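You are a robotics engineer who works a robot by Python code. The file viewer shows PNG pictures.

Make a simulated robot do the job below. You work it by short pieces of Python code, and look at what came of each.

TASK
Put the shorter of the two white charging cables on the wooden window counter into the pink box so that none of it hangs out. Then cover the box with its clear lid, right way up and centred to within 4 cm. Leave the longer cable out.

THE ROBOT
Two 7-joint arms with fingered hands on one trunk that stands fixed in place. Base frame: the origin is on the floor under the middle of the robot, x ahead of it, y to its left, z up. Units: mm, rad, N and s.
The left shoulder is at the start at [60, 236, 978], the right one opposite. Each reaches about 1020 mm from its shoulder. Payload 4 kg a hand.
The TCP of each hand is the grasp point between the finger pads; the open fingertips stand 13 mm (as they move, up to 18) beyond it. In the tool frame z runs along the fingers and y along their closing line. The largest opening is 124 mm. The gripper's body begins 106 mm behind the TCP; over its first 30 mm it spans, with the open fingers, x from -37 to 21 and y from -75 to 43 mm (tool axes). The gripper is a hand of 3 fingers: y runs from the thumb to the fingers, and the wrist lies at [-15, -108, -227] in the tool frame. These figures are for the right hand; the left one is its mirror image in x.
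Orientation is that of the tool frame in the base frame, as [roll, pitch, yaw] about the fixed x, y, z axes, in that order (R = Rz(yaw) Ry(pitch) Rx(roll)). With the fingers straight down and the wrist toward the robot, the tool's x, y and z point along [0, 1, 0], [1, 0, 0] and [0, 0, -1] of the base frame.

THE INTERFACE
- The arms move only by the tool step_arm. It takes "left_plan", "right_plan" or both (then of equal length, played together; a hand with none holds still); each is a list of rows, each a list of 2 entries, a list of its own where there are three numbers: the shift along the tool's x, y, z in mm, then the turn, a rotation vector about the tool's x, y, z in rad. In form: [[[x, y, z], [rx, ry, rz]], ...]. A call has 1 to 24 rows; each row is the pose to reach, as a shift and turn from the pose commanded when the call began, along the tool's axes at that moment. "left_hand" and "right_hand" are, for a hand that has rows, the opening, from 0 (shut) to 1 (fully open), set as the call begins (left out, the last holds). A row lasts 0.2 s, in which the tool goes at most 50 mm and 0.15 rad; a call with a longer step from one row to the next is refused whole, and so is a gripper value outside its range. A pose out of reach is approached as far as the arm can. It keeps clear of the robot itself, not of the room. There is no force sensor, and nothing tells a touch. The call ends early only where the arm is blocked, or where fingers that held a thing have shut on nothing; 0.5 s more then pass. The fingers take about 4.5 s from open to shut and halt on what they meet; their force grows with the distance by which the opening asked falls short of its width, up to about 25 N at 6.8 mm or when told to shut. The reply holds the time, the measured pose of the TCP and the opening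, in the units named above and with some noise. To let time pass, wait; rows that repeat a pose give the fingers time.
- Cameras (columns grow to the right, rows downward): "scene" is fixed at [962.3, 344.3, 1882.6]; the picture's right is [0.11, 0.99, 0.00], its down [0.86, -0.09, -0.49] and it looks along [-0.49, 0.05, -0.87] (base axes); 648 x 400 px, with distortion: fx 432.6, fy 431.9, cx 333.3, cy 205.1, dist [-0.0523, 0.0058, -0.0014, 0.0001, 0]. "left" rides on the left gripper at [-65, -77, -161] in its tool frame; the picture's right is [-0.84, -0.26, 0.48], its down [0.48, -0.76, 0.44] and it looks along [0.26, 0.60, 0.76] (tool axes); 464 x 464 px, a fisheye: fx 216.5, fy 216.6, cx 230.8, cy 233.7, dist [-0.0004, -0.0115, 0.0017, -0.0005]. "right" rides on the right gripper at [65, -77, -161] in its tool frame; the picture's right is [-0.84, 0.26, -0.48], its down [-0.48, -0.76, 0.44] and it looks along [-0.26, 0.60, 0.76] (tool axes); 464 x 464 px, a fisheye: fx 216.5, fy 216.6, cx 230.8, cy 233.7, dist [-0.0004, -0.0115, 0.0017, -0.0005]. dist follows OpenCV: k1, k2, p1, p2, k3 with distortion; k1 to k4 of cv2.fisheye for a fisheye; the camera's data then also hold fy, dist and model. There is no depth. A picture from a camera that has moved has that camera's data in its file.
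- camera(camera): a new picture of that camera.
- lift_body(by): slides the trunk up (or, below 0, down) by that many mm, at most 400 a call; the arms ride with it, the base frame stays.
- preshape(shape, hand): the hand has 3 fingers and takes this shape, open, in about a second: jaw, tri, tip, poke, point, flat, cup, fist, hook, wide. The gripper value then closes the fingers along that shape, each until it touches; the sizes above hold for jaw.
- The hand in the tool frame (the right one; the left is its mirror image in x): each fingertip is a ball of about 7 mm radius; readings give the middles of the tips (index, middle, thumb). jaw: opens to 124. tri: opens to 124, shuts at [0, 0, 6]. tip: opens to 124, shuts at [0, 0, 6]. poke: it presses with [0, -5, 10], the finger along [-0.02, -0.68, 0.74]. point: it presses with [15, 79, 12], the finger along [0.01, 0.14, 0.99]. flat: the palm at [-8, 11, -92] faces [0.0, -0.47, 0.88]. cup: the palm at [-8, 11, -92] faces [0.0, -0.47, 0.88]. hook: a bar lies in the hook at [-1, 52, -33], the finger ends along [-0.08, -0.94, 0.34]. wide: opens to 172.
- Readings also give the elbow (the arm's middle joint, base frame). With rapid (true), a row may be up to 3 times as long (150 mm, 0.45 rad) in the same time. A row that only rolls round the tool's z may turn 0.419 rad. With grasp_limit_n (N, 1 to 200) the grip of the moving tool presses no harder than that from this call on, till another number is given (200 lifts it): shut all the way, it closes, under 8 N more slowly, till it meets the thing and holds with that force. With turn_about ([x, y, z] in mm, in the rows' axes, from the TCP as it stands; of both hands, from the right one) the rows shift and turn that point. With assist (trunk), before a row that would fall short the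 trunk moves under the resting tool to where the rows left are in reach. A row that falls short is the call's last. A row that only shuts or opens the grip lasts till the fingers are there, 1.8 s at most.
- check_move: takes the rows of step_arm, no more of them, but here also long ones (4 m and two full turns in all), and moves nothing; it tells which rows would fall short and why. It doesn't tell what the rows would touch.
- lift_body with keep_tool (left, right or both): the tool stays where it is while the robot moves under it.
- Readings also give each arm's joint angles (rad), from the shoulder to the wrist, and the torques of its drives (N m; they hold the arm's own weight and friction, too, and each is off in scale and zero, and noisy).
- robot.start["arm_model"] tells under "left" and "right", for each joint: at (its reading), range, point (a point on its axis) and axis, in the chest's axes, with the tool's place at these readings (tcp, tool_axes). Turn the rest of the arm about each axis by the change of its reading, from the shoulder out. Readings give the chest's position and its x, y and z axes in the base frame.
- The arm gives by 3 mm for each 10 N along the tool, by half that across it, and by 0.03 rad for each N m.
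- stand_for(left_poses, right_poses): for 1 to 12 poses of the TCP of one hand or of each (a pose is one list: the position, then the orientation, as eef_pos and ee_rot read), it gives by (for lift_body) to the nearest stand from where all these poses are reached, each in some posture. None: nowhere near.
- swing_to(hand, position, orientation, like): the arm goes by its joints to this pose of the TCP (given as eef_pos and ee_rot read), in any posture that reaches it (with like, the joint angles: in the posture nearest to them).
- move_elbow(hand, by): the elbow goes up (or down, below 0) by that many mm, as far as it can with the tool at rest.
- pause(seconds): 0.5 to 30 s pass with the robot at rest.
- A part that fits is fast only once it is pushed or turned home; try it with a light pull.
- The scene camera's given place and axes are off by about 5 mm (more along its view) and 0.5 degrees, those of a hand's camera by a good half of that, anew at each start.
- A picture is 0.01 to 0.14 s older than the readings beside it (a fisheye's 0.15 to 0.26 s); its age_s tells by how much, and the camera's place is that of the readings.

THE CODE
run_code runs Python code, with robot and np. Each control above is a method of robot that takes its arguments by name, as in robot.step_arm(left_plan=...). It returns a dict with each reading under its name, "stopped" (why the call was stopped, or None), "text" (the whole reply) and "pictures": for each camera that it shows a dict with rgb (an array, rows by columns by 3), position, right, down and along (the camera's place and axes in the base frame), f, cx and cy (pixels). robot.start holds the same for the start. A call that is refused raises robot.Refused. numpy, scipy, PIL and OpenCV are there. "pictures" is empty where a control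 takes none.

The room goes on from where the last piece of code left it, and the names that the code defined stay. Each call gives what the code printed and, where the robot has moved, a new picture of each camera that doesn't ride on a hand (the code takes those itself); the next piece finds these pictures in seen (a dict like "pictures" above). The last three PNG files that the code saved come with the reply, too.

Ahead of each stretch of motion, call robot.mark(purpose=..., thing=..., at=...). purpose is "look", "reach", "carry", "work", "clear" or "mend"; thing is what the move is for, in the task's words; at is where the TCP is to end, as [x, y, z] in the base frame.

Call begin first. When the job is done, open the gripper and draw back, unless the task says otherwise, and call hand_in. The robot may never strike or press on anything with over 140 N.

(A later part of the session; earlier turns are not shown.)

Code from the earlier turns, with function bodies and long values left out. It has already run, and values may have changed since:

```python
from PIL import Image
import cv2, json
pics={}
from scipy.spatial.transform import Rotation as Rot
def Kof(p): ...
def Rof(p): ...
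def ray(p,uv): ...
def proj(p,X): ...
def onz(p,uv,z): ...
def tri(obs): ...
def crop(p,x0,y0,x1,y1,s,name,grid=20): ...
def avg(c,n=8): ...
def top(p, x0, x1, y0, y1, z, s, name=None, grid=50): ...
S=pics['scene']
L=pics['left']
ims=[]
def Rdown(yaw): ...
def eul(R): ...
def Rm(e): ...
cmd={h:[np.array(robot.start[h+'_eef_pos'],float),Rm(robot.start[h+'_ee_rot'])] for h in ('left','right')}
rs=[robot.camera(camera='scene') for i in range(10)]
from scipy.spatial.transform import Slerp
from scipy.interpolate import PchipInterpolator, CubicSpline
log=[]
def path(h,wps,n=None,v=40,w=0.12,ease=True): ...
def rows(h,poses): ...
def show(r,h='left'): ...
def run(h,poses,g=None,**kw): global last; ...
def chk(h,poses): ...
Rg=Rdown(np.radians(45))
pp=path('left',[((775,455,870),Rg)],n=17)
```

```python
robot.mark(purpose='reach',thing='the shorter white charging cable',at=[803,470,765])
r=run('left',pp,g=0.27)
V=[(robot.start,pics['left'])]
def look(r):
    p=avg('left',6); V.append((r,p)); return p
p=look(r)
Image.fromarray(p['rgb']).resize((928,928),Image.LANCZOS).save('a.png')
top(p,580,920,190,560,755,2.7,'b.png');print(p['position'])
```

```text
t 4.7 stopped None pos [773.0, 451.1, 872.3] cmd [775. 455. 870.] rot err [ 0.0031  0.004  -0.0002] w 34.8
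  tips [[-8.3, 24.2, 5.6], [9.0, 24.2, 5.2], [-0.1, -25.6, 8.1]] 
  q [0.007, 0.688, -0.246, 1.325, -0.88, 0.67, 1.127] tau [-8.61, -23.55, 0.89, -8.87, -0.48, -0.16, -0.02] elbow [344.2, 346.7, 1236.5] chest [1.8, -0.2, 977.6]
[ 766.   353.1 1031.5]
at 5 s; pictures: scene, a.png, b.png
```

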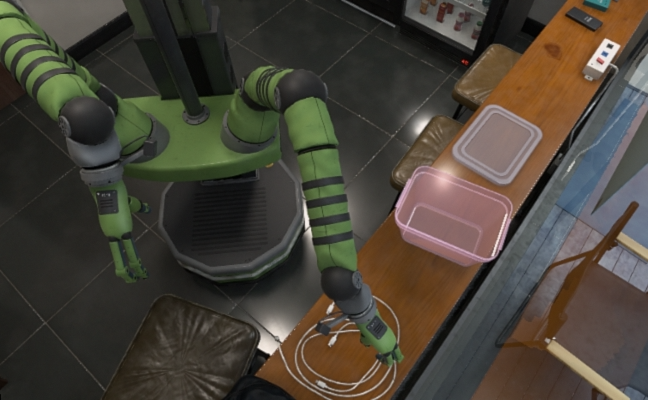

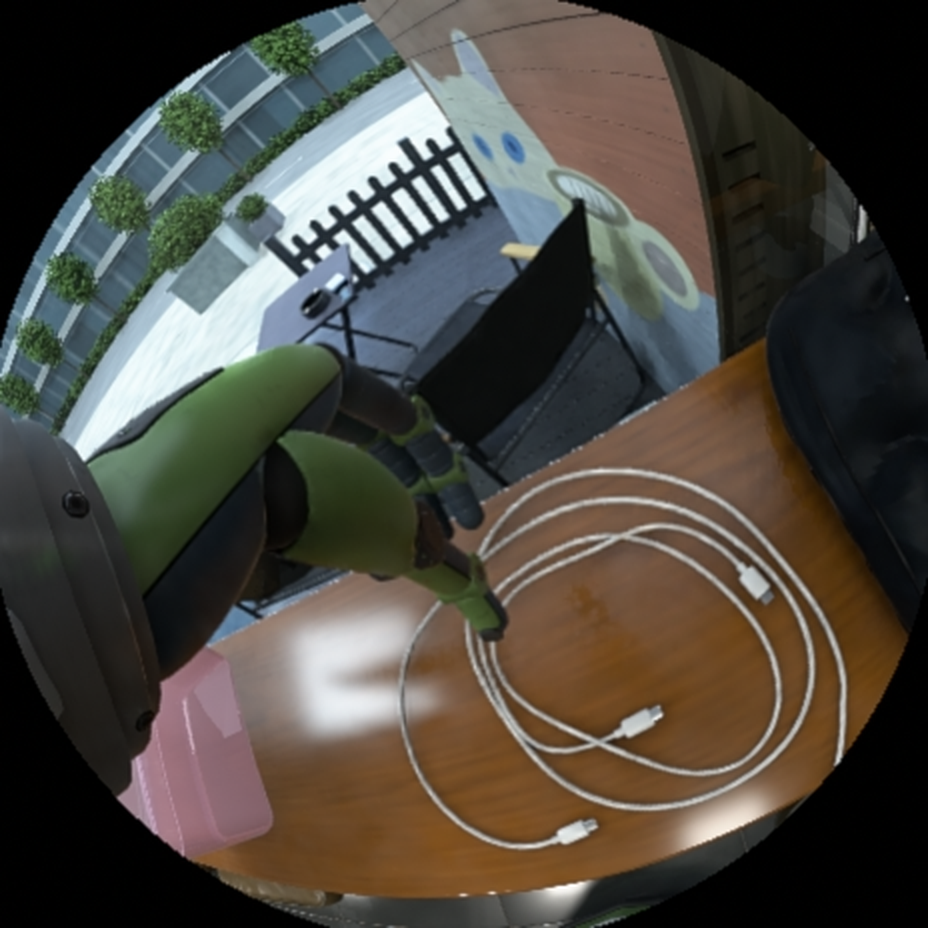

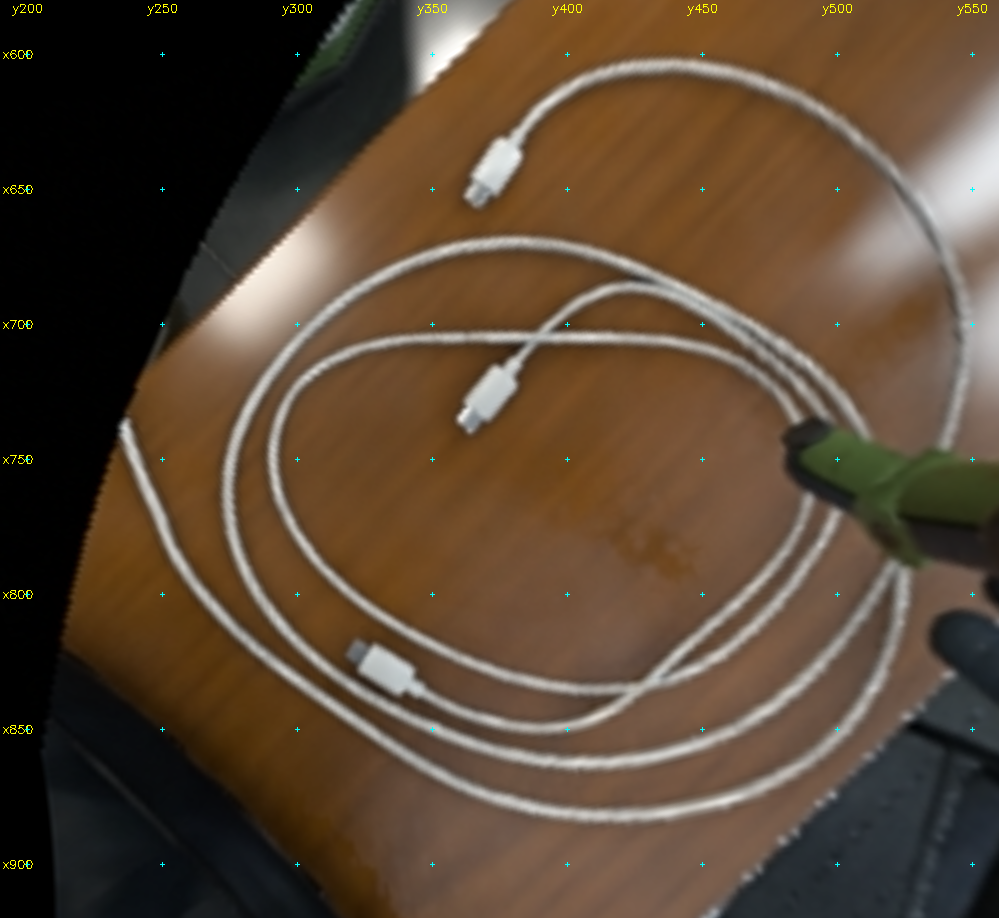

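```python
crop(p,222,300,345,400,9,'a.png',10)
crop(p,200,220,400,330,6,'b.png',10)
print(r['text'])
ps=[robot.camera(camera='left')['pictures']['left'] for i in range(5)]
for q in ps: print(q['position'],q['along'])
# plug centres
def plugc(p,X,z=757):
    im=top(p,X[0]-25,X[0]+25,X[1]-25,X[1]+25,z,4,grid=0)
    m=(im[:,:,2].astype(float)>0.72*im[:,:,2].max()).astype(np.uint8)
    m=cv2.morphologyEx(m,cv2.MORPH_OPEN,cv2.getStructuringElement(cv2.MORPH_ELLIPSE,(27,27)))
    i,j=np.nonzero(m); Y=[X[0]-25+i.mean()/4,X[1]-25+j.mean()/4,z]
    return proj(p,Y)[0]
for X in [(643,373),(727,371),(829,333)]:
    obs=[(q,plugc(q,X)) for q in (p,L,S,pics['right'])]
    print(tri(obs[:2]),tri(obs))
```

```text
clock: 4.7
left_eef_pos: [773.0, 451.1, 872.3]
left_ee_rot: [-3.141, -0.005, 2.356]
left_grip_width: 34.8
left_shape: jaw
left_fingertips: [[-8.3, 24.2, 5.6], [9.0, 24.2, 5.2], [-0.1, -25.6, 8.1]]
left_joint angles: [0.007, 0.688, -0.246, 1.325, -0.88, 0.67, 1.127]
left_joint torques: [-8.61, -23.55, 0.89, -8.87, -0.48, -0.16, -0.02]
left_elbow: [344.2, 346.7, 1236.5]
right_eef_pos: [579.5, 18.7, 1133.4]
right_ee_rot: [-3.14, 0.002, 1.571]
right_grip_width: 124.0
right_shape: jaw
right_fingertips: [[8.3, 69.1, 4.3], [-9.5, 69.0, 4.7], [0.3, -68.9, 2.5]]
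right_joint angles: [-0.881, 0.368, -0.223, 1.529, -0.674, 1.007, 0.864]
right_joint torques: [-4.2, -12.83, 2.14, -9.21, -0.36, -0.64, 0.04]
right_elbow: [177.8, -235.0, 1356.7]
left joints allow a turn about the tool's z of: [1.92, -1.222]
trunk travel left (down, up): [-341.0, 249.0]
chest position: [1.8, -0.2, 977.6]
chest axes: [[1.0, 0.0, -0.0022], [0.0, 1.0, -0.0008], [0.0022, 0.0008, 1.0]]
[ 766.   353.1 1031.5] [ 0.2393  0.6062 -0.7584]
[ 766.   353.1 1031.5] [ 0.2393  0.6062 -0.7584]
[ 766.   353.1 1031.5] [ 0.2393  0.6062 -0.7584]
[ 766.   353.1 1031.5] [ 0.2393  0.6062 -0.7584]
[ 766.   353.1 1031.5] [ 0.2393  0.6062 -0.7584]
(array([643.53687057, 374.96626698, 760.94794599]), [array([-0.6, -0.5]), array([ 0.4, -0.1])]) (array([642.25982393, 372.58638188, 759.43664157]), [array([0.9, 0.7]), array([1.5, 0.1]), array([0.8, 1.3]), array([-1.1, -0.5])])
(array([726.36900513, 372.43733973, 761.81861174]), [array([-0.6, -0.5]), array([ 0.4, -0.1])]) (array([725.40641023, 370.00291366, 760.33134405]), [array([1. , 0.8]), array([1.4, 0. ]), array([0.7, 1.3]), array([-1.1, -0.6])])
(array([825.48178267, 335.34169012, 767.67814586]), [array([-0.5, -0.4]), array([ 0.3, -0.1])]) (array([826.72477891, 331.73525342, 760.8863895 ]), [array([1.7, 0.5]), array([1.6, 0.6]), array([0.7, 1.1]), array([-0.9, -1.2])])
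at 5 s; pictures: a.png, b.png
```

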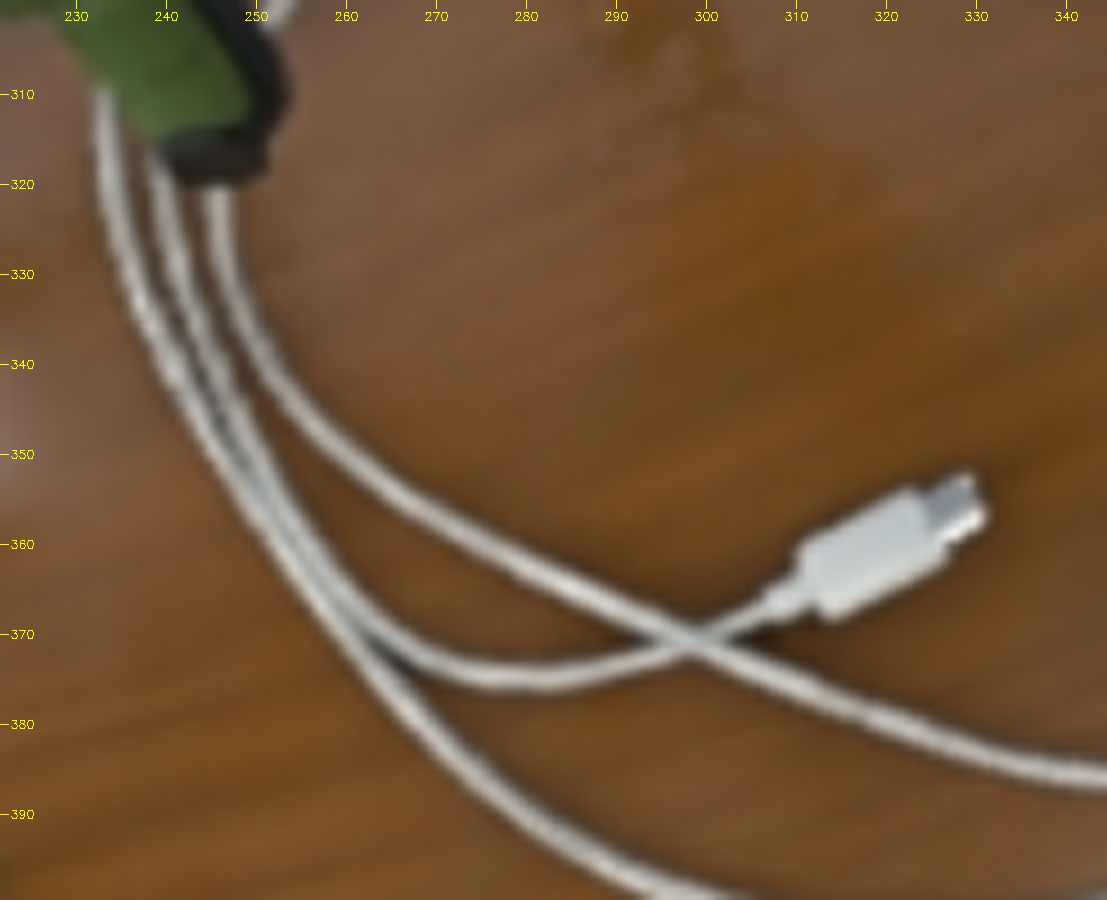

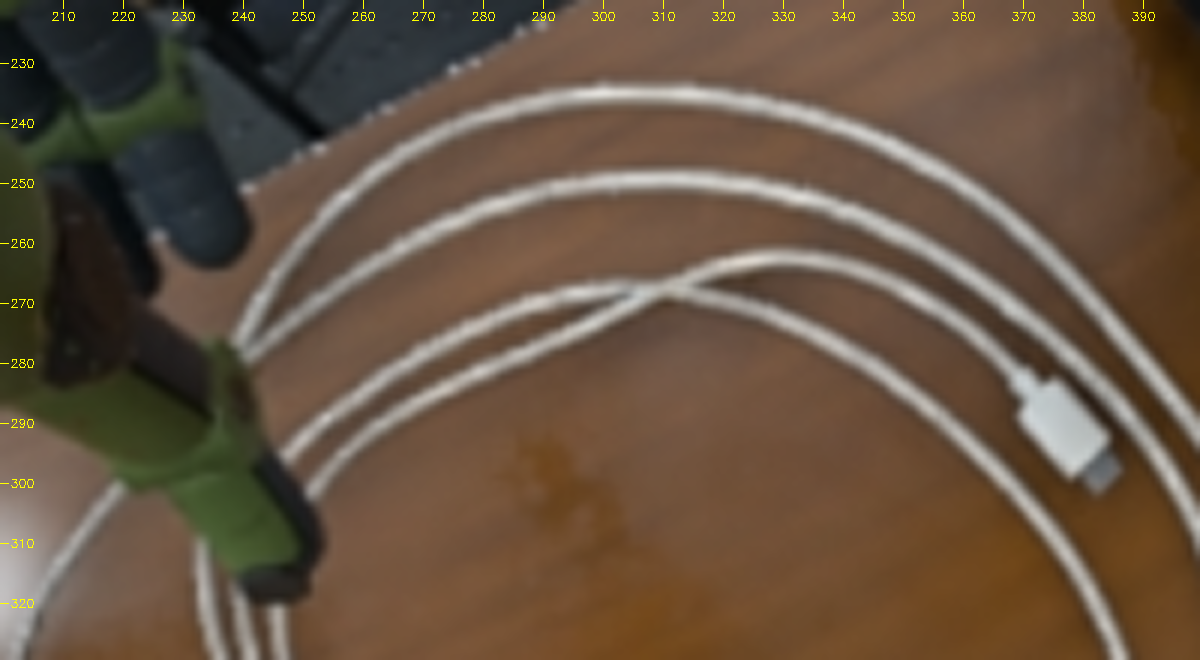

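```python
Rg=Rdown(np.radians(45))@Rot.from_rotvec([0.085,0,0]).as_matrix()
print(Rg)
G=np.array([808.,464.5])
r=run('left',path('left',[((G[0],G[1],792),Rg)],n=5),g=0.2)
p=look(r)
# camera mount (nominal) from the start picture
Rc=Rm(robot.start['left_ee_rot']).T@Rof(L); tc=np.array([-65,-77,-161.])
print(Rc, Rm(robot.start['left_ee_rot']).T@(L['position']-robot.start['left_eef_pos']))
def tcp_of(p):
    R=Rof(p)@Rc.T; return p['position']-R@tc,R
def drawtips(p,r,x0,y0,x1,y1,s,name):
    T,R=tcp_of(p); q=dict(p)
    crop(p,x0,y0,x1,y1,s,name,10); im=np.array(Image.open(name))
    for t in r['left_fingertips']:
        X=T+R@t; u=proj(p,X)[0]; d=np.linalg.norm(X-p['position']); print('tip',X.round(1))
        cv2.circle(im,(int((u[0]-x0+.5)*s),int((u[1]-y0+.5)*s)),int(7/d*p['f']*s),(255,0,0),1)
    Image.fromarray(im).save(name)
print(tcp_of(p)[0])
drawtips(p,r,190,220,320,330,8,'a.png')
top(p,580,920,190,560,759,2.7,'b.png')
for X in [(643,373),(727,371),(829,333)]:
    try:
        obs=[(q,plugc(q,X)) for q in (p,V[1][1],L)]
        print(tri(obs[:2]),tri(obs))
    except Exception as e: print(e)
```

```text
[[-0.70710678  0.7045539  -0.06003173]
 [ 0.70710678  0.7045539  -0.06003173]
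 [ 0.         -0.08489768 -0.99638967]]
t 6.3 stopped None pos [807.1, 462.3, 794.5] cmd [808.  464.5 792. ] rot err [ 0.001   0.0032 -0.0032] w 24.0
  tips [[-8.0, 18.3, 3.8], [9.1, 20.3, 5.7], [0.4, -19.1, 8.1]] 
  q [0.127, 0.885, -0.168, 1.101, -0.766, 0.7, 0.998] tau [-8.92, -26.93, 0.79, -8.81, -0.5, -0.34, 0.02] elbow [387.7, 356.9, 1167.0] chest [2.0, -0.1, 977.6]
[[-0.83904005  0.48009768  0.25590701]
 [-0.25440912 -0.76210715  0.59529143]
 [ 0.48091206  0.43433206  0.76170362]] [ -65.3760603   -76.57807635 -161.42010086]
[807.86834637 462.7593351  794.26144387]
tip [826.2 469.7 788.9]
tip [815.5 483.1 786.9]
tip [793.6 449.2 787.8]
(array([637.82695147, 373.87705368, 748.26068457]), [array([-1. , -0.2]), array([0.8, 0.2])]) (array([644.28716223, 374.12107232, 758.23467262]), [array([-2. ,  0.5]), array([ 0.9, -1.3]), array([ 0.6, -0. ])])
(array([724.38669104, 371.38969231, 748.27559681]), [array([-1.1, -0.1]), array([0.8, 0.1])]) (array([727.60737468, 371.68578919, 759.11750395]), [array([-1.9,  0.7]), array([ 0.7, -1.4]), array([ 0.6, -0. ])])
(array([829.25555757, 332.63441658, 754.77638907]), [array([-1.4,  0.9]), array([ 1. , -0.7])]) (array([827.84129798, 334.41463449, 764.63639398]), [array([-1.4,  1.4]), array([ 0.4, -1.6]), array([ 0.4, -0. ])])
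at 6 s; pictures: scene, a.png, b.png
```

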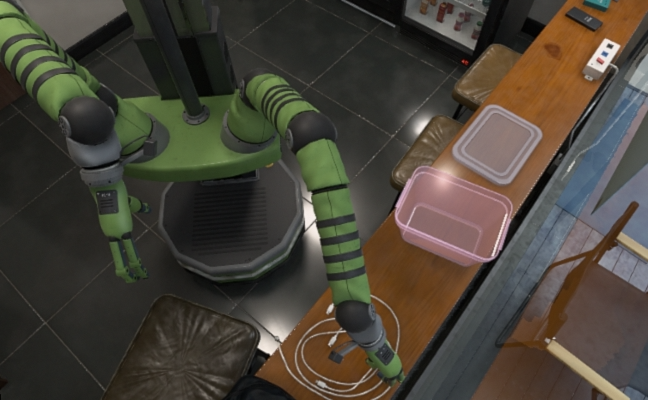

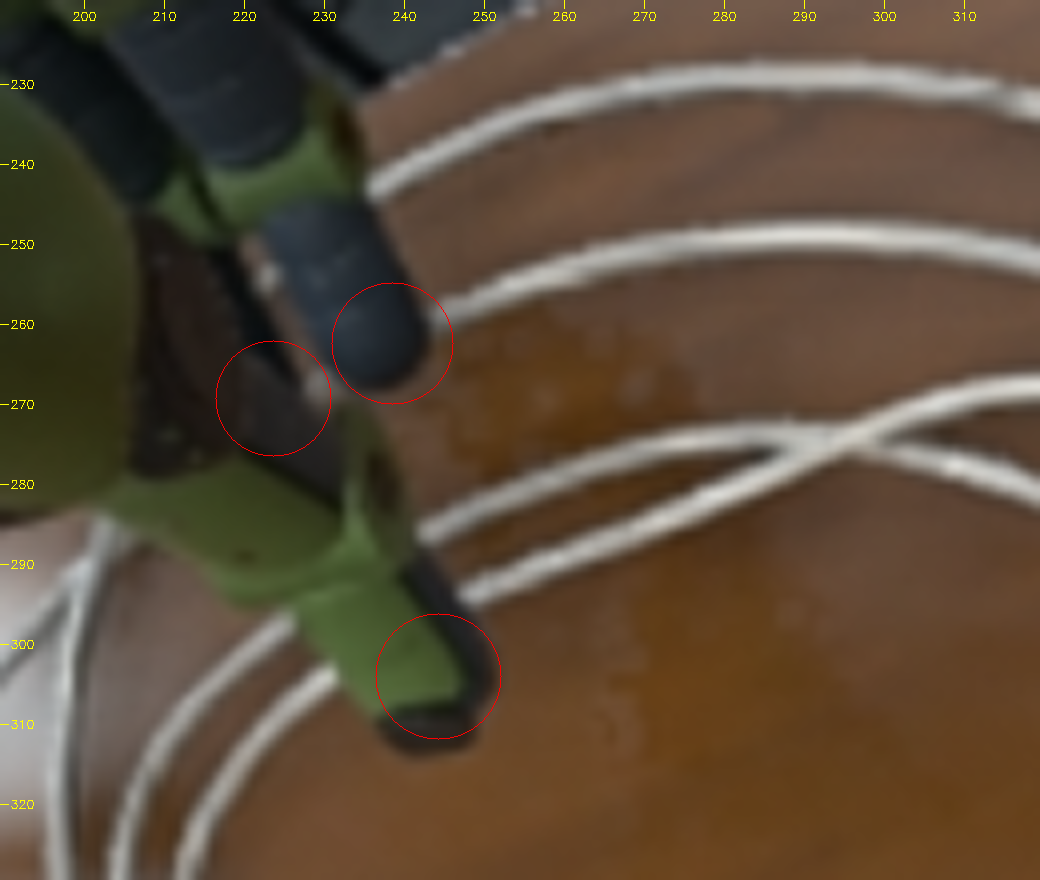

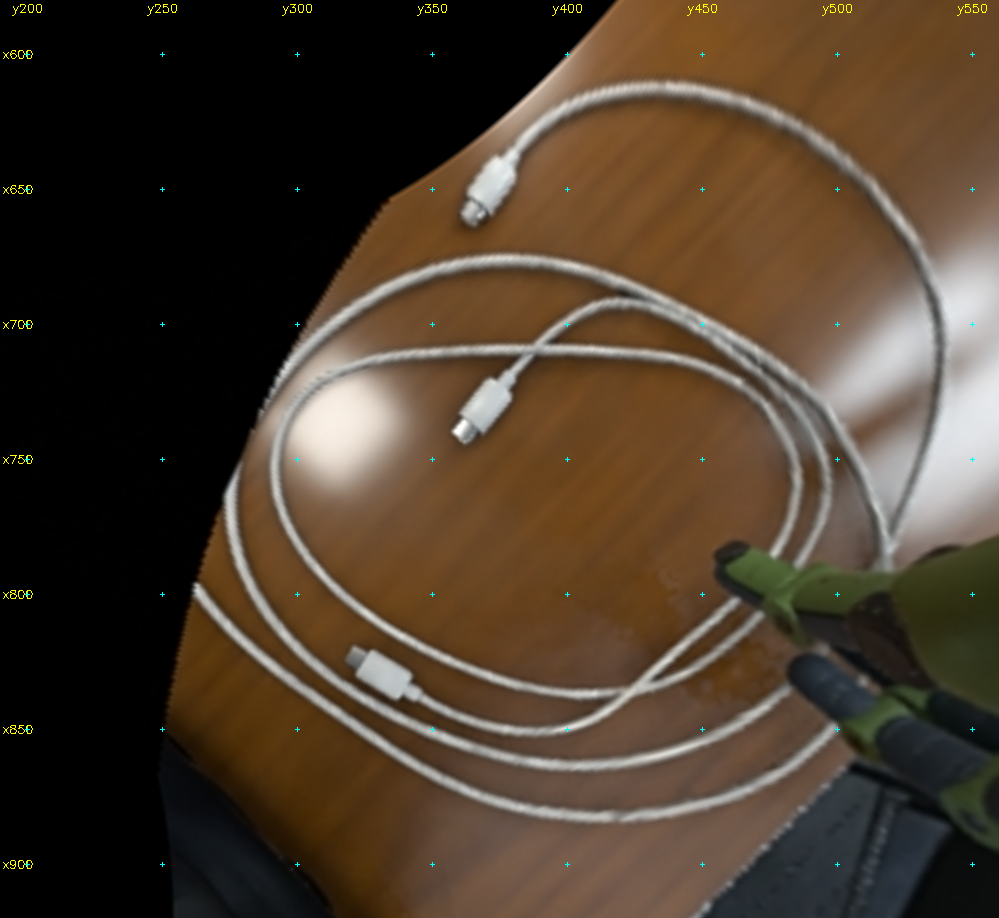

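```python
from scipy.optimize import least_squares
views={'S':S,'R':pics['right'],'L0':L,'L1':V[1][1],'L2':V[2][1]}
def t2uv(p,px,py,z): return proj(p,[580+py/2.7,190+px/2.7,z])[0]
obs=[]
for i,X in enumerate([(643,373),(727,371),(829,333)]):
    for k,q in views.items(): obs.append((k,'p%d'%i,plugc(q,X),0.4))
obs+= [('S','c1',t2uv(S,529,325,755),.4),('L0','c1',t2uv(L,535,354,755),.4),('L1','c1',t2uv(V[1][1],536,337,755),.4),('L2','c1',t2uv(V[2][1],536,349,759),.4),('R','c1',np.array([5+450/8-.5,145+512/8-.5]),.4)]
obs+= [('S','c2',t2uv(S,623,678,755),1),('L1','c2',t2uv(V[1][1],642,689,755),1),('L2','c2',t2uv(V[2][1],635,691,759),1),('R','c2',np.array([5+594/8-.5,145+226/8-.5]),1)]
obs+= [('S','c3',t2uv(S,886,547,755),.7),('L0','c3',t2uv(L,900,567,755),.7),('L2','c3',t2uv(V[2][1],887,547,759),1.5),('R','c3',np.array([5+350/8-.5,145+207/8-.5]),.7)]
def adj(p,d):
    q=dict(p); R=Rof(p); q['position']=p['position']+R@d[:3]; R2=R@Rot.from_rotvec(d[3:]).as_matrix()
    q['right'],q['down'],q['along']=R2.T; return q
names=sorted({o[1] for o in obs}); X0={n:tri([(views[o[0]],o[2]) for o in obs if o[1]==n])[0] for n in names}
keys=list(views)
sig={'S':[5,5,8,.009,.009,.009],'R':[3,3,3,.005,.005,.005],'M':[2.5,2.5,3,.005,.005,.005]}
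for k in keys:
    if k[0]=='L': sig[k]=[1,1,1,.002,.002,.002]
def unpack(x):
    D={k:x[6*i:6*i+6]*sig[k] for i,k in enumerate(keys+['M'])}
    P={k:adj(views[k],D[k]+(D['M'] if k[0]=='L' else 0)) for k in keys}
    X={n:x[6*len(keys)+6+3*i:][:3] for i,n in enumerate(names)}
    return D,P,X
def res(x):
    D,P,X=unpack(x); o=[x[:6*len(keys)+6]]
    for k,n,uv,s in obs: o.append((proj(P[k],X[n])[0]-uv)/s)
    T,R=tcp_of(views['L2']); q=adj(views['L2'],D['M'])
    o.append((proj(q,T+R@np.array([-8.0,18.3,3.8]))[0]-[236,261])/1.0)
    o.append((proj(q,T+R@np.array([0.4,-19.1,8.1]))[0]-[242.8,305])/1.5)
    return np.concatenate(o)
x0=np.r_[np.zeros(6*len(keys)+6),np.concatenate([X0[n] for n in names])]
s=least_squares(res,x0); D,P,X=unpack(s.x)
C=np.linalg.inv(s.jac.T@s.jac); sd=np.sqrt(np.diag(C))[6*len(keys)+6:].reshape(-1,3)
print(s.cost)
for k in D: print(k,D[k].round(4))
for n,e in zip(names,sd): print(n,X[n].round(1),e.round(1))
crop(seen['scene'],350,330,420,400,12,'a.png',10); print(proj(P['S'],[[826.2,469.7,788.9],[815.5,483.1,786.9],[793.6,449.2,787.8]]))
```

```text
14.225582394325455
S [ 1.620e-01  9.105e-01  7.479e-01 -4.000e-03  2.000e-04 -4.900e-03]
R [-1.4370e-01  2.4630e-01 -1.3807e+00  1.4000e-03 -6.0000e-04 -1.2000e-03]
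L0 [ 0.183   0.1787  0.0217 -0.0006  0.0004  0.0002]
L1 [ 7.309e-01 -8.354e-01  1.351e-01  1.100e-03  8.000e-04 -6.000e-04]
L2 [-6.781e-01  5.758e-01 -1.393e-01 -6.000e-04 -5.000e-04  8.000e-04]
M [ 1.3827  0.5063  1.2717 -0.0014  0.0043  0.0025]
c1 [706.7 387.4 754.7] [1.2 1.5 2.6]
c2 [835.4 424.2 756.9] [1.6 2.  5.5]
c3 [784.5 520.2 754.7] [1.5 2.  3.4]
p0 [642.9 372.6 754.3] [1.3 1.5 2.4]
p1 [726.8 370.  754.8] [1.2 1.5 2.7]
p2 [828.8 331.4 755.9] [1.3 1.5 3.1]
[[378.17803672 374.41821552]
 [382.92169032 369.29408756]
 [367.75365653 361.48204808]]
at 6 s; pictures: a.png
```

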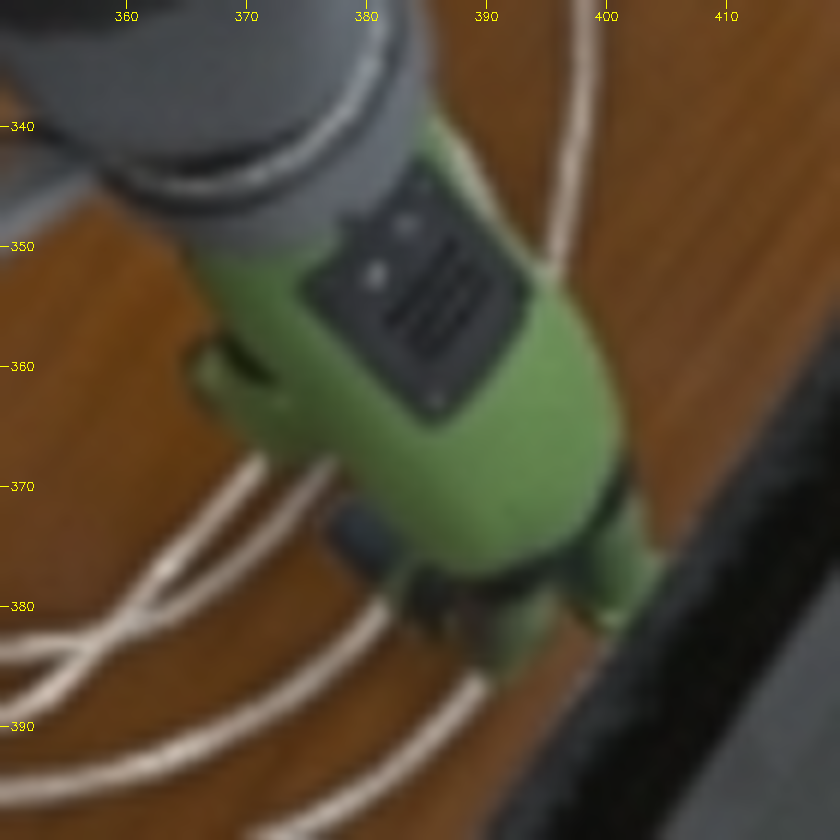

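```python
DM=D['M']; DS=D['S']
def foot(p,r,c,z=752,half=50,s=9,name='a.png'):
    T,R=tcp_of(p); q=adj(p,DM)
    im=top(q,c[0]-half,c[0]+half,c[1]-half,c[1]+half,z,s,grid=10)
    for t in r['left_fingertips']:
        X=T+R@t; print('tip',X.round(1))
        cv2.circle(im,(int((X[1]-c[1]+half)*s),int((X[0]-c[0]+half)*s)),int(7*s),(255,0,0),1)
    Image.fromarray(im).save(name)
foot(p,r,(810,465))
```

```text
tip [826.2 469.7 788.9]
tip [815.5 483.1 786.9]
tip [793.6 449.2 787.8]
at 6 s; pictures: a.png
```

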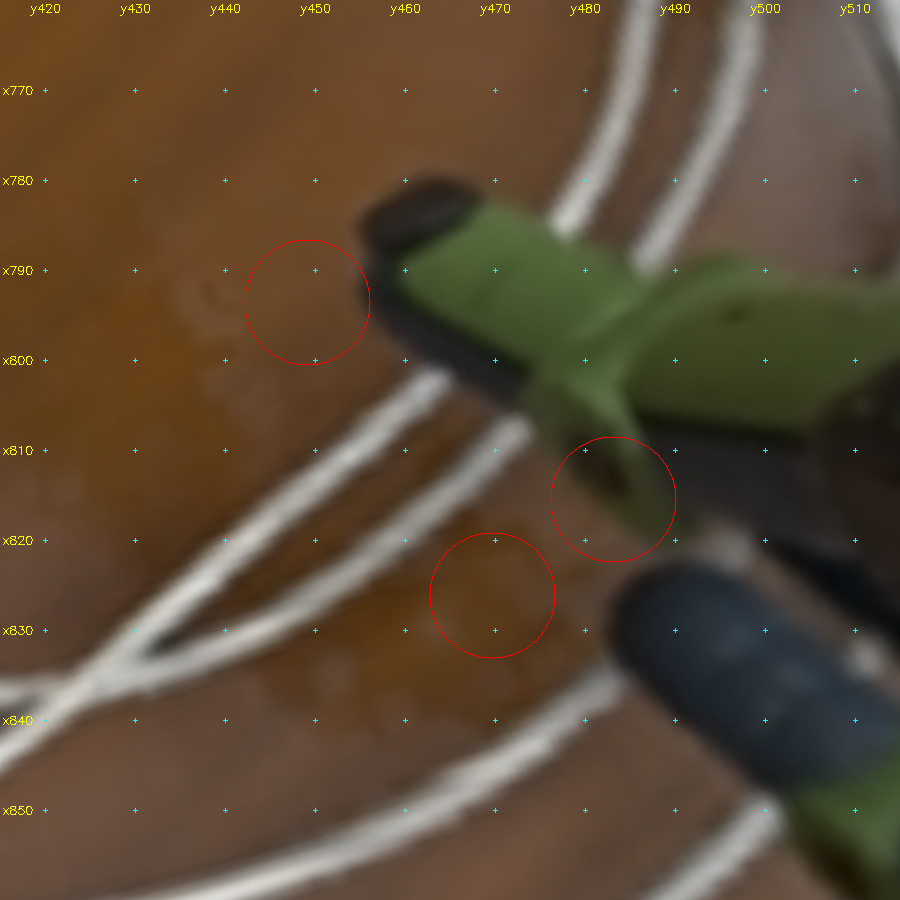

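```python
Rg=Rdown(np.radians(42))@Rot.from_rotvec([0.085,0,0]).as_matrix()
G=np.array([808.5,464.5])
r=run('left',[(np.array([*G,z]),Rg) for z in (784,774,768,764.5,763)])
p=look(r); print(tcp_of(p)[0])
drawtips(p,r,190,220,320,330,8,'a.png')
```

```text
t 7.7 stopped None pos [807.9, 461.8, 766.4] cmd [808.5 464.5 763. ] rot err [-0.0031  0.002   0.0002] w 24.0
  tips [[-8.0, 18.3, 3.8], [9.1, 20.3, 5.7], [0.4, -19.1, 8.1]] 
  q [0.166, 0.916, -0.133, 1.114, -0.81, 0.646, 0.99] tau [-9.28, -26.64, 0.97, -9.03, -0.4, -0.4, 0.03] elbow [394.6, 365.5, 1156.5] chest [2.1, -0.1, 977.5]
[808.51135907 462.38195013 764.62488012]
tip [827.2 468.4 759.2]
tip [817.1 482.3 757.2]
tip [793.6 449.5 758.2]
at 8 s; pictures: scene, a.png
```

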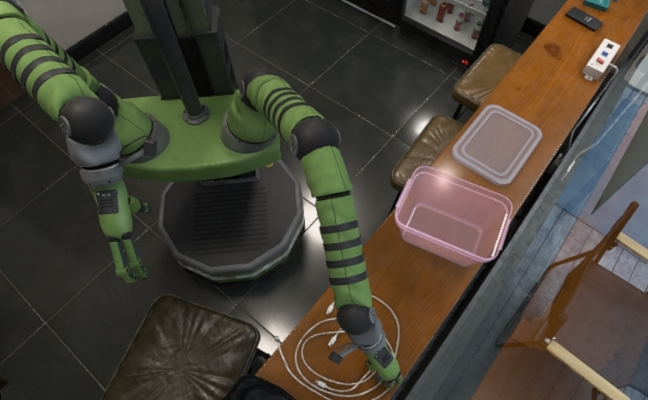

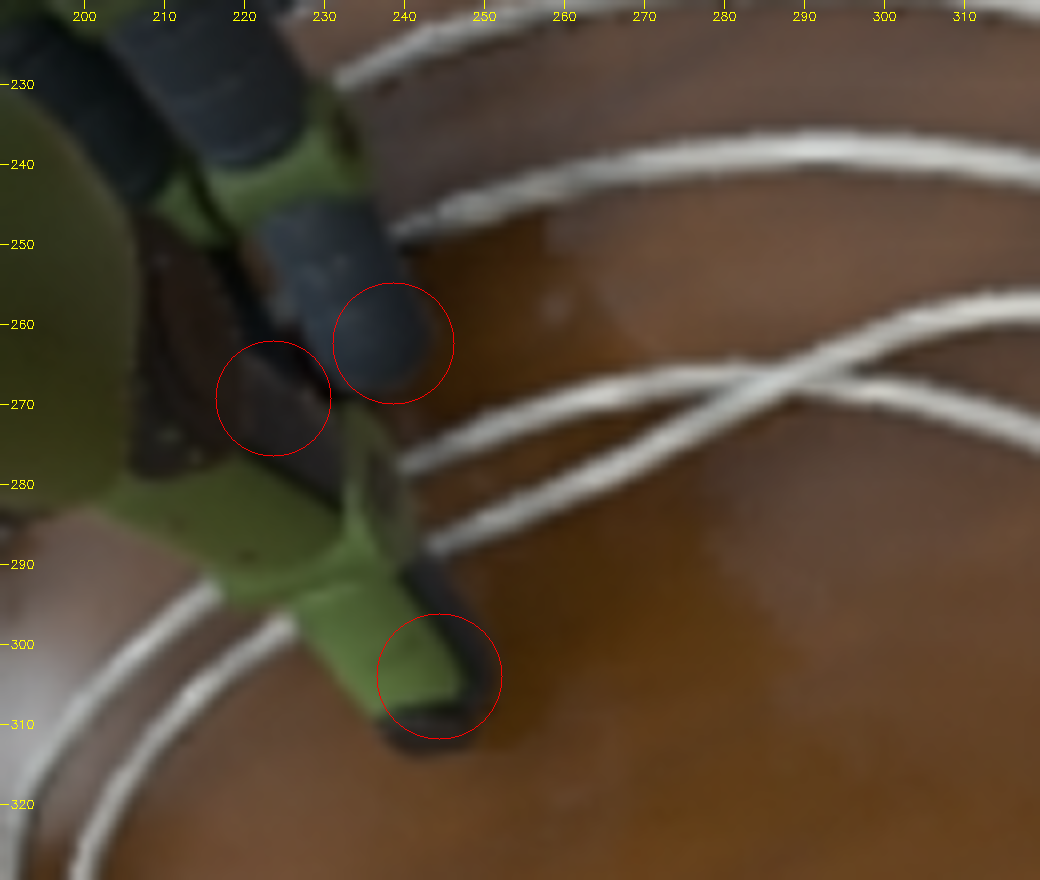

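```python
t0=np.array(r['left_joint torques']); f0=np.array(r['left_fingertips'])
for z in (761,759,757):
    r=run('left',[(np.array([*G,z]),Rg)])
    dt=np.array(r['left_joint torques'])-t0; df=np.abs(np.array(r['left_fingertips'])-f0).max()
    print(dt.round(2),df)
    if dt[1]>1.5 or df>0.5: break
p=look(r); print(tcp_of(p)[0])
drawtips(p,r,190,220,320,330,8,'a.png')
```

```text
t 8.2 stopped None pos [807.9, 462.3, 764.4] cmd [808.5 464.5 761. ] rot err [-0.0031  0.002   0.0002] w 24.1
  tips [[-8.0, 18.3, 3.8], [9.1, 20.3, 5.7], [0.4, -19.1, 8.1]] 
  q [0.166, 0.918, -0.134, 1.114, -0.812, 0.642, 0.991] tau [-9.42, -26.19, 0.96, -8.21, -0.44, -0.31, 0.02] elbow [395.7, 364.8, 1155.2] chest [2.0, -0.1, 977.5]
[-0.14  0.45 -0.01  0.82 -0.04  0.09 -0.01] 0.0
t 8.6 stopped None pos [808.2, 462.4, 764.4] cmd [808.5 464.5 759. ] rot err [ 0.0009 -0.001   0.0012] w 23.6
  tips [[-7.7, 19.2, 5.9], [9.1, 20.3, 5.7], [0.4, -19.1, 8.1]] 
  q [0.164, 0.918, -0.136, 1.115, -0.812, 0.641, 0.993] tau [-8.83, -23.36, 0.88, -6.79, -0.29, -0.02, -0.03] elbow [395.7, 364.8, 1155.2] chest [1.8, -0.2, 977.5]
[ 0.45  3.28 -0.09  2.24  0.11  0.38 -0.06] 2.1000000000000005
[807.82053451 463.44597214 762.75707006]
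tip [826.8 470.2 755.3]
tip [816.5 483.4 755.4]
tip [792.9 450.6 756.3]
at 9 s; pictures: scene, a.png
```

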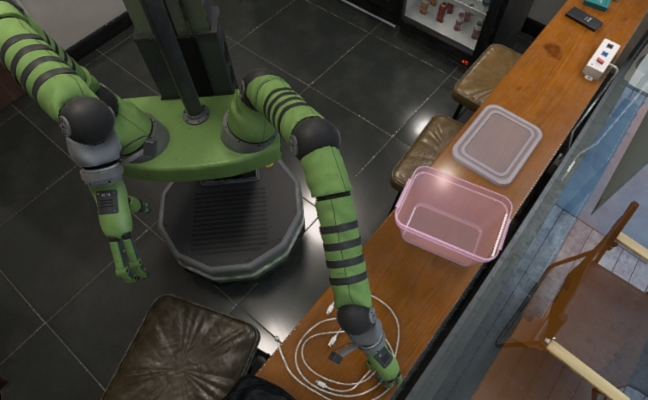

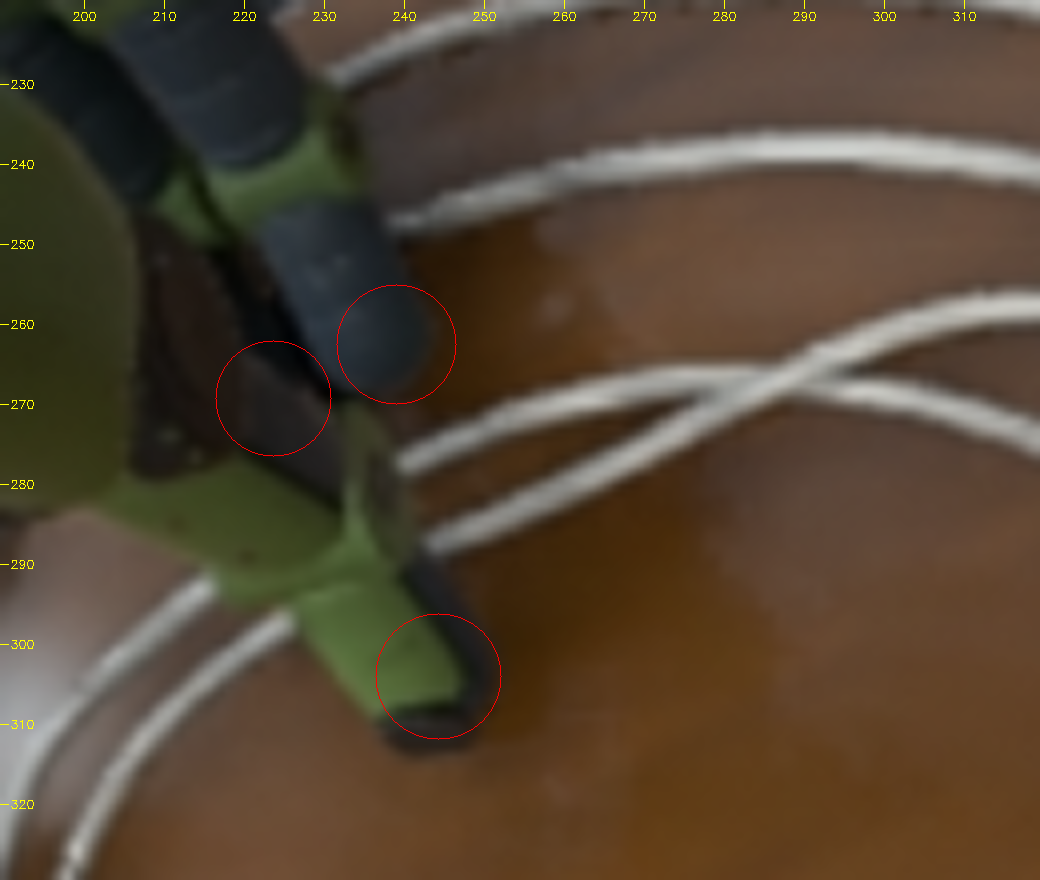

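```python
r=run('left',[(np.array([*G,759.8]),Rg)]*6,g=0,grasp_limit_n=12)
p=look(r); print(tcp_of(p)[0])
drawtips(p,r,190,220,320,330,8,'a.png')
```

```text
t 11.4 stopped None pos [808.5, 461.9, 763.9] cmd [808.5 464.5 759.8] rot err [-0.0011 -0.0002  0.0002] w 0.0
  tips [[-8.1, 3.3, 4.9], [8.5, 2.9, 5.2], [0.0, -5.5, 7.2]] 
  q [0.166, 0.918, -0.134, 1.115, -0.812, 0.641, 0.993] tau [-7.96, -24.83, 0.8, -7.52, -0.38, -0.03, -0.1] elbow [395.7, 364.8, 1155.2] chest [1.8, -0.2, 977.5]
[807.7502875  462.77569409 762.12806591]
tip [815.3 458.7 757. ]
tip [803.9 470.7 756.7]
tip [803.2 458.7 755.4]
at 11 s; pictures: scene, a.png
```

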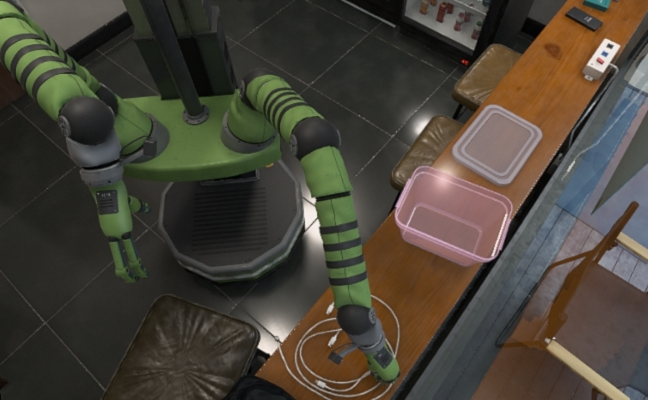

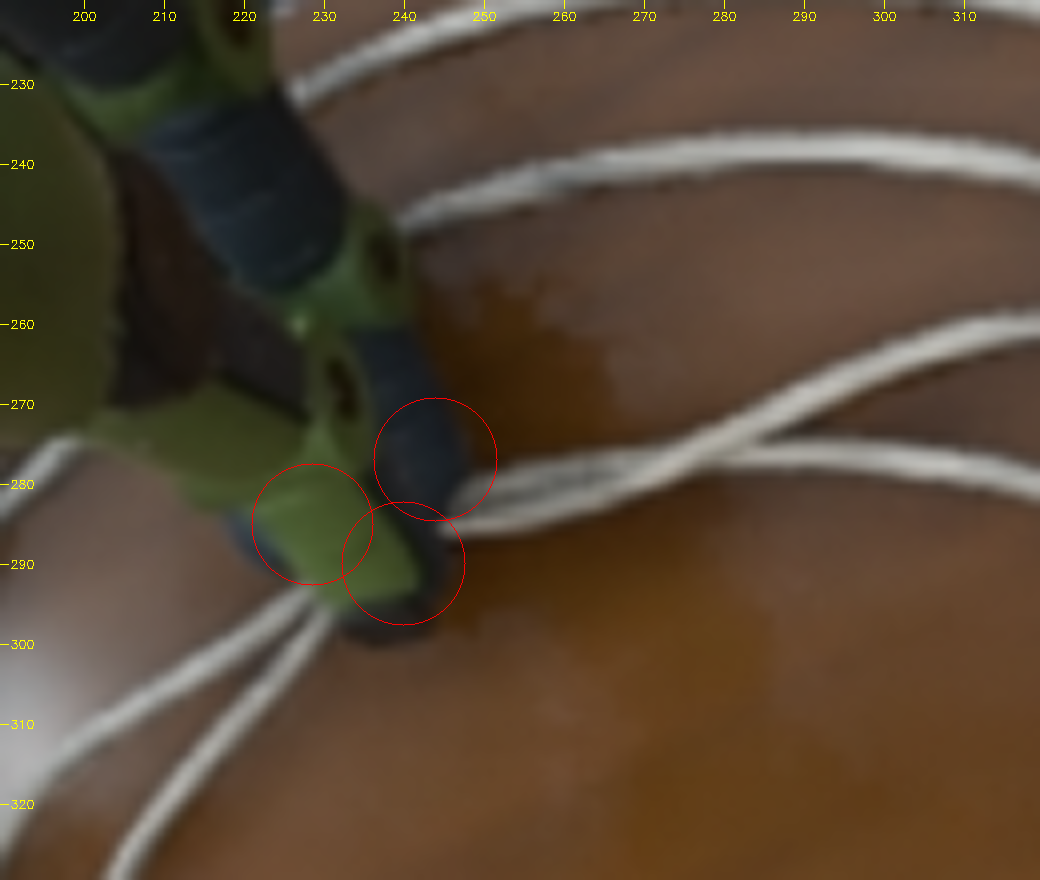

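```python
robot.mark(purpose='carry',thing='the shorter white charging cable',at=[460,718,830])
r=run('left',[(np.array([*G,z]),Rg) for z in (764,772,782,788)])
p=look(r); print(tcp_of(p)[0])
drawtips(p,r,190,220,320,330,8,'a.png')
Image.fromarray(p['rgb']).resize((928,928),Image.LANCZOS).save('b.png')
```

```text
t 12.7 stopped None pos [809.1, 462.6, 791.4] cmd [808.5 464.5 788. ] rot err [-0.0003  0.0019  0.0002] w 0.0
  tips [[-8.1, 3.3, 4.9], [8.5, 2.9, 5.2], [0.0, -5.5, 7.2]] 
  q [0.159, 0.885, -0.12, 1.103, -0.791, 0.684, 0.958] tau [-8.79, -27.05, 1.76, -9.19, -0.32, -0.23, -0.06] elbow [387.5, 365.9, 1169.4] chest [2.0, -0.1, 977.5]
[808.91986696 463.81903198 790.54081011]
tip [816.5 459.7 785.4]
tip [805.1 471.8 785.1]
tip [804.4 459.8 783.8]
at 13 s; pictures: scene, a.png, b.png
```

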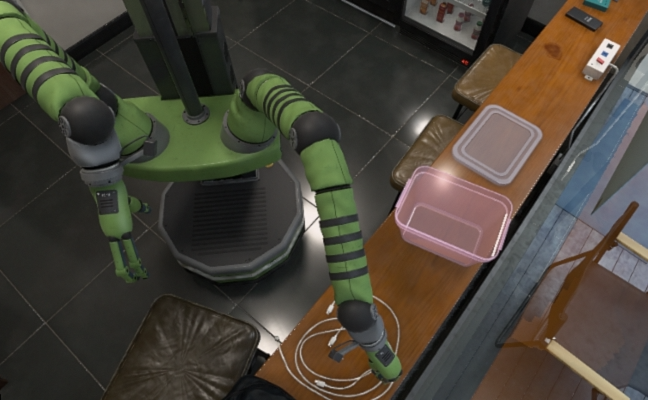

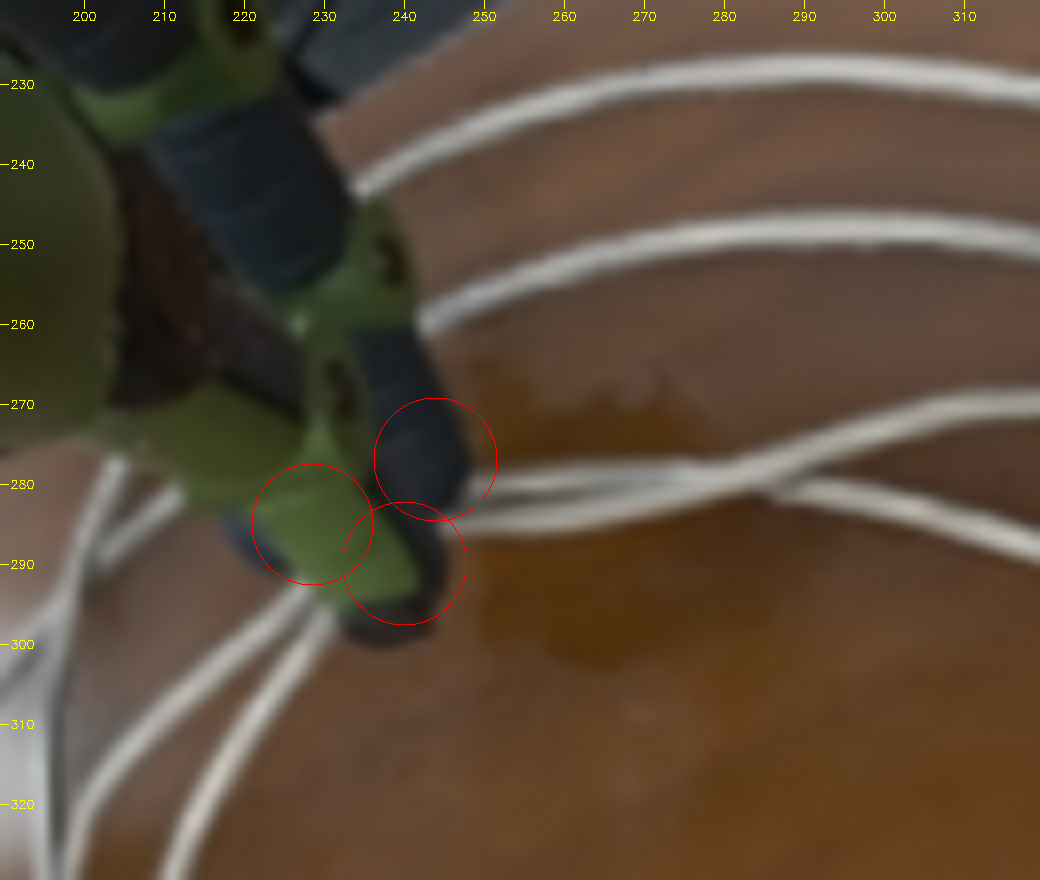

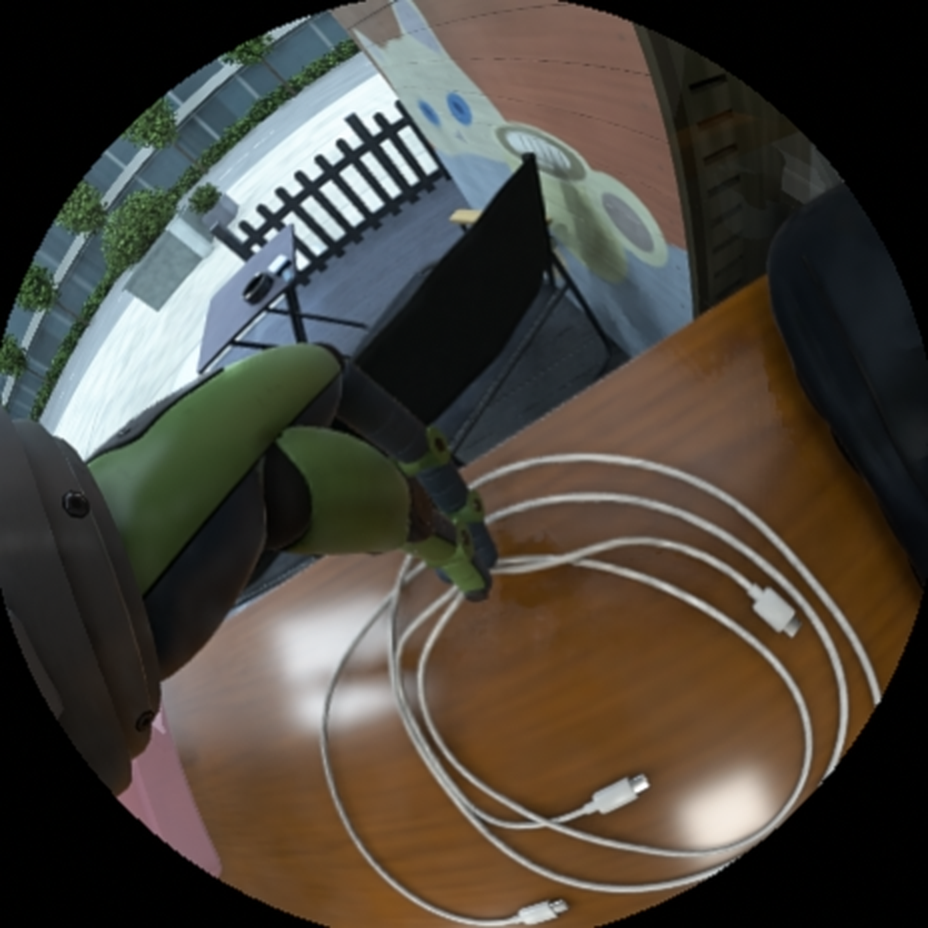

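```python
pp=path('left',[((785,430,870),Rg),((765,405,960),Rg),((755,405,1070),Rg)],v=22)
print(len(pp))
r=run('left',pp)
p=look(r)
Image.fromarray(p['rgb']).resize((928,928),Image.LANCZOS).save('a.png')
pr=avg('right',4); Image.fromarray(pr['rgb']).resize((928,928),Image.LANCZOS).save('b.png')
```

```text
18
t 16.9 stopped None pos [755.1, 403.2, 1072.7] cmd [ 755.  405. 1070.] rot err [-0.001   0.0026  0.0022] w 0.0
  tips [[-8.1, 3.3, 4.9], [8.5, 2.9, 5.2], [1.5, -5.5, 6.9]] 
  q [-0.051, 0.565, -0.091, 1.009, -0.691, 1.145, 0.798] tau [-7.96, -21.02, 2.02, -9.49, -0.4, -0.32, -0.06] elbow [305.0, 337.9, 1274.1] chest [1.8, -0.2, 977.5]
at 18 s; pictures: scene, a.png, b.png
```

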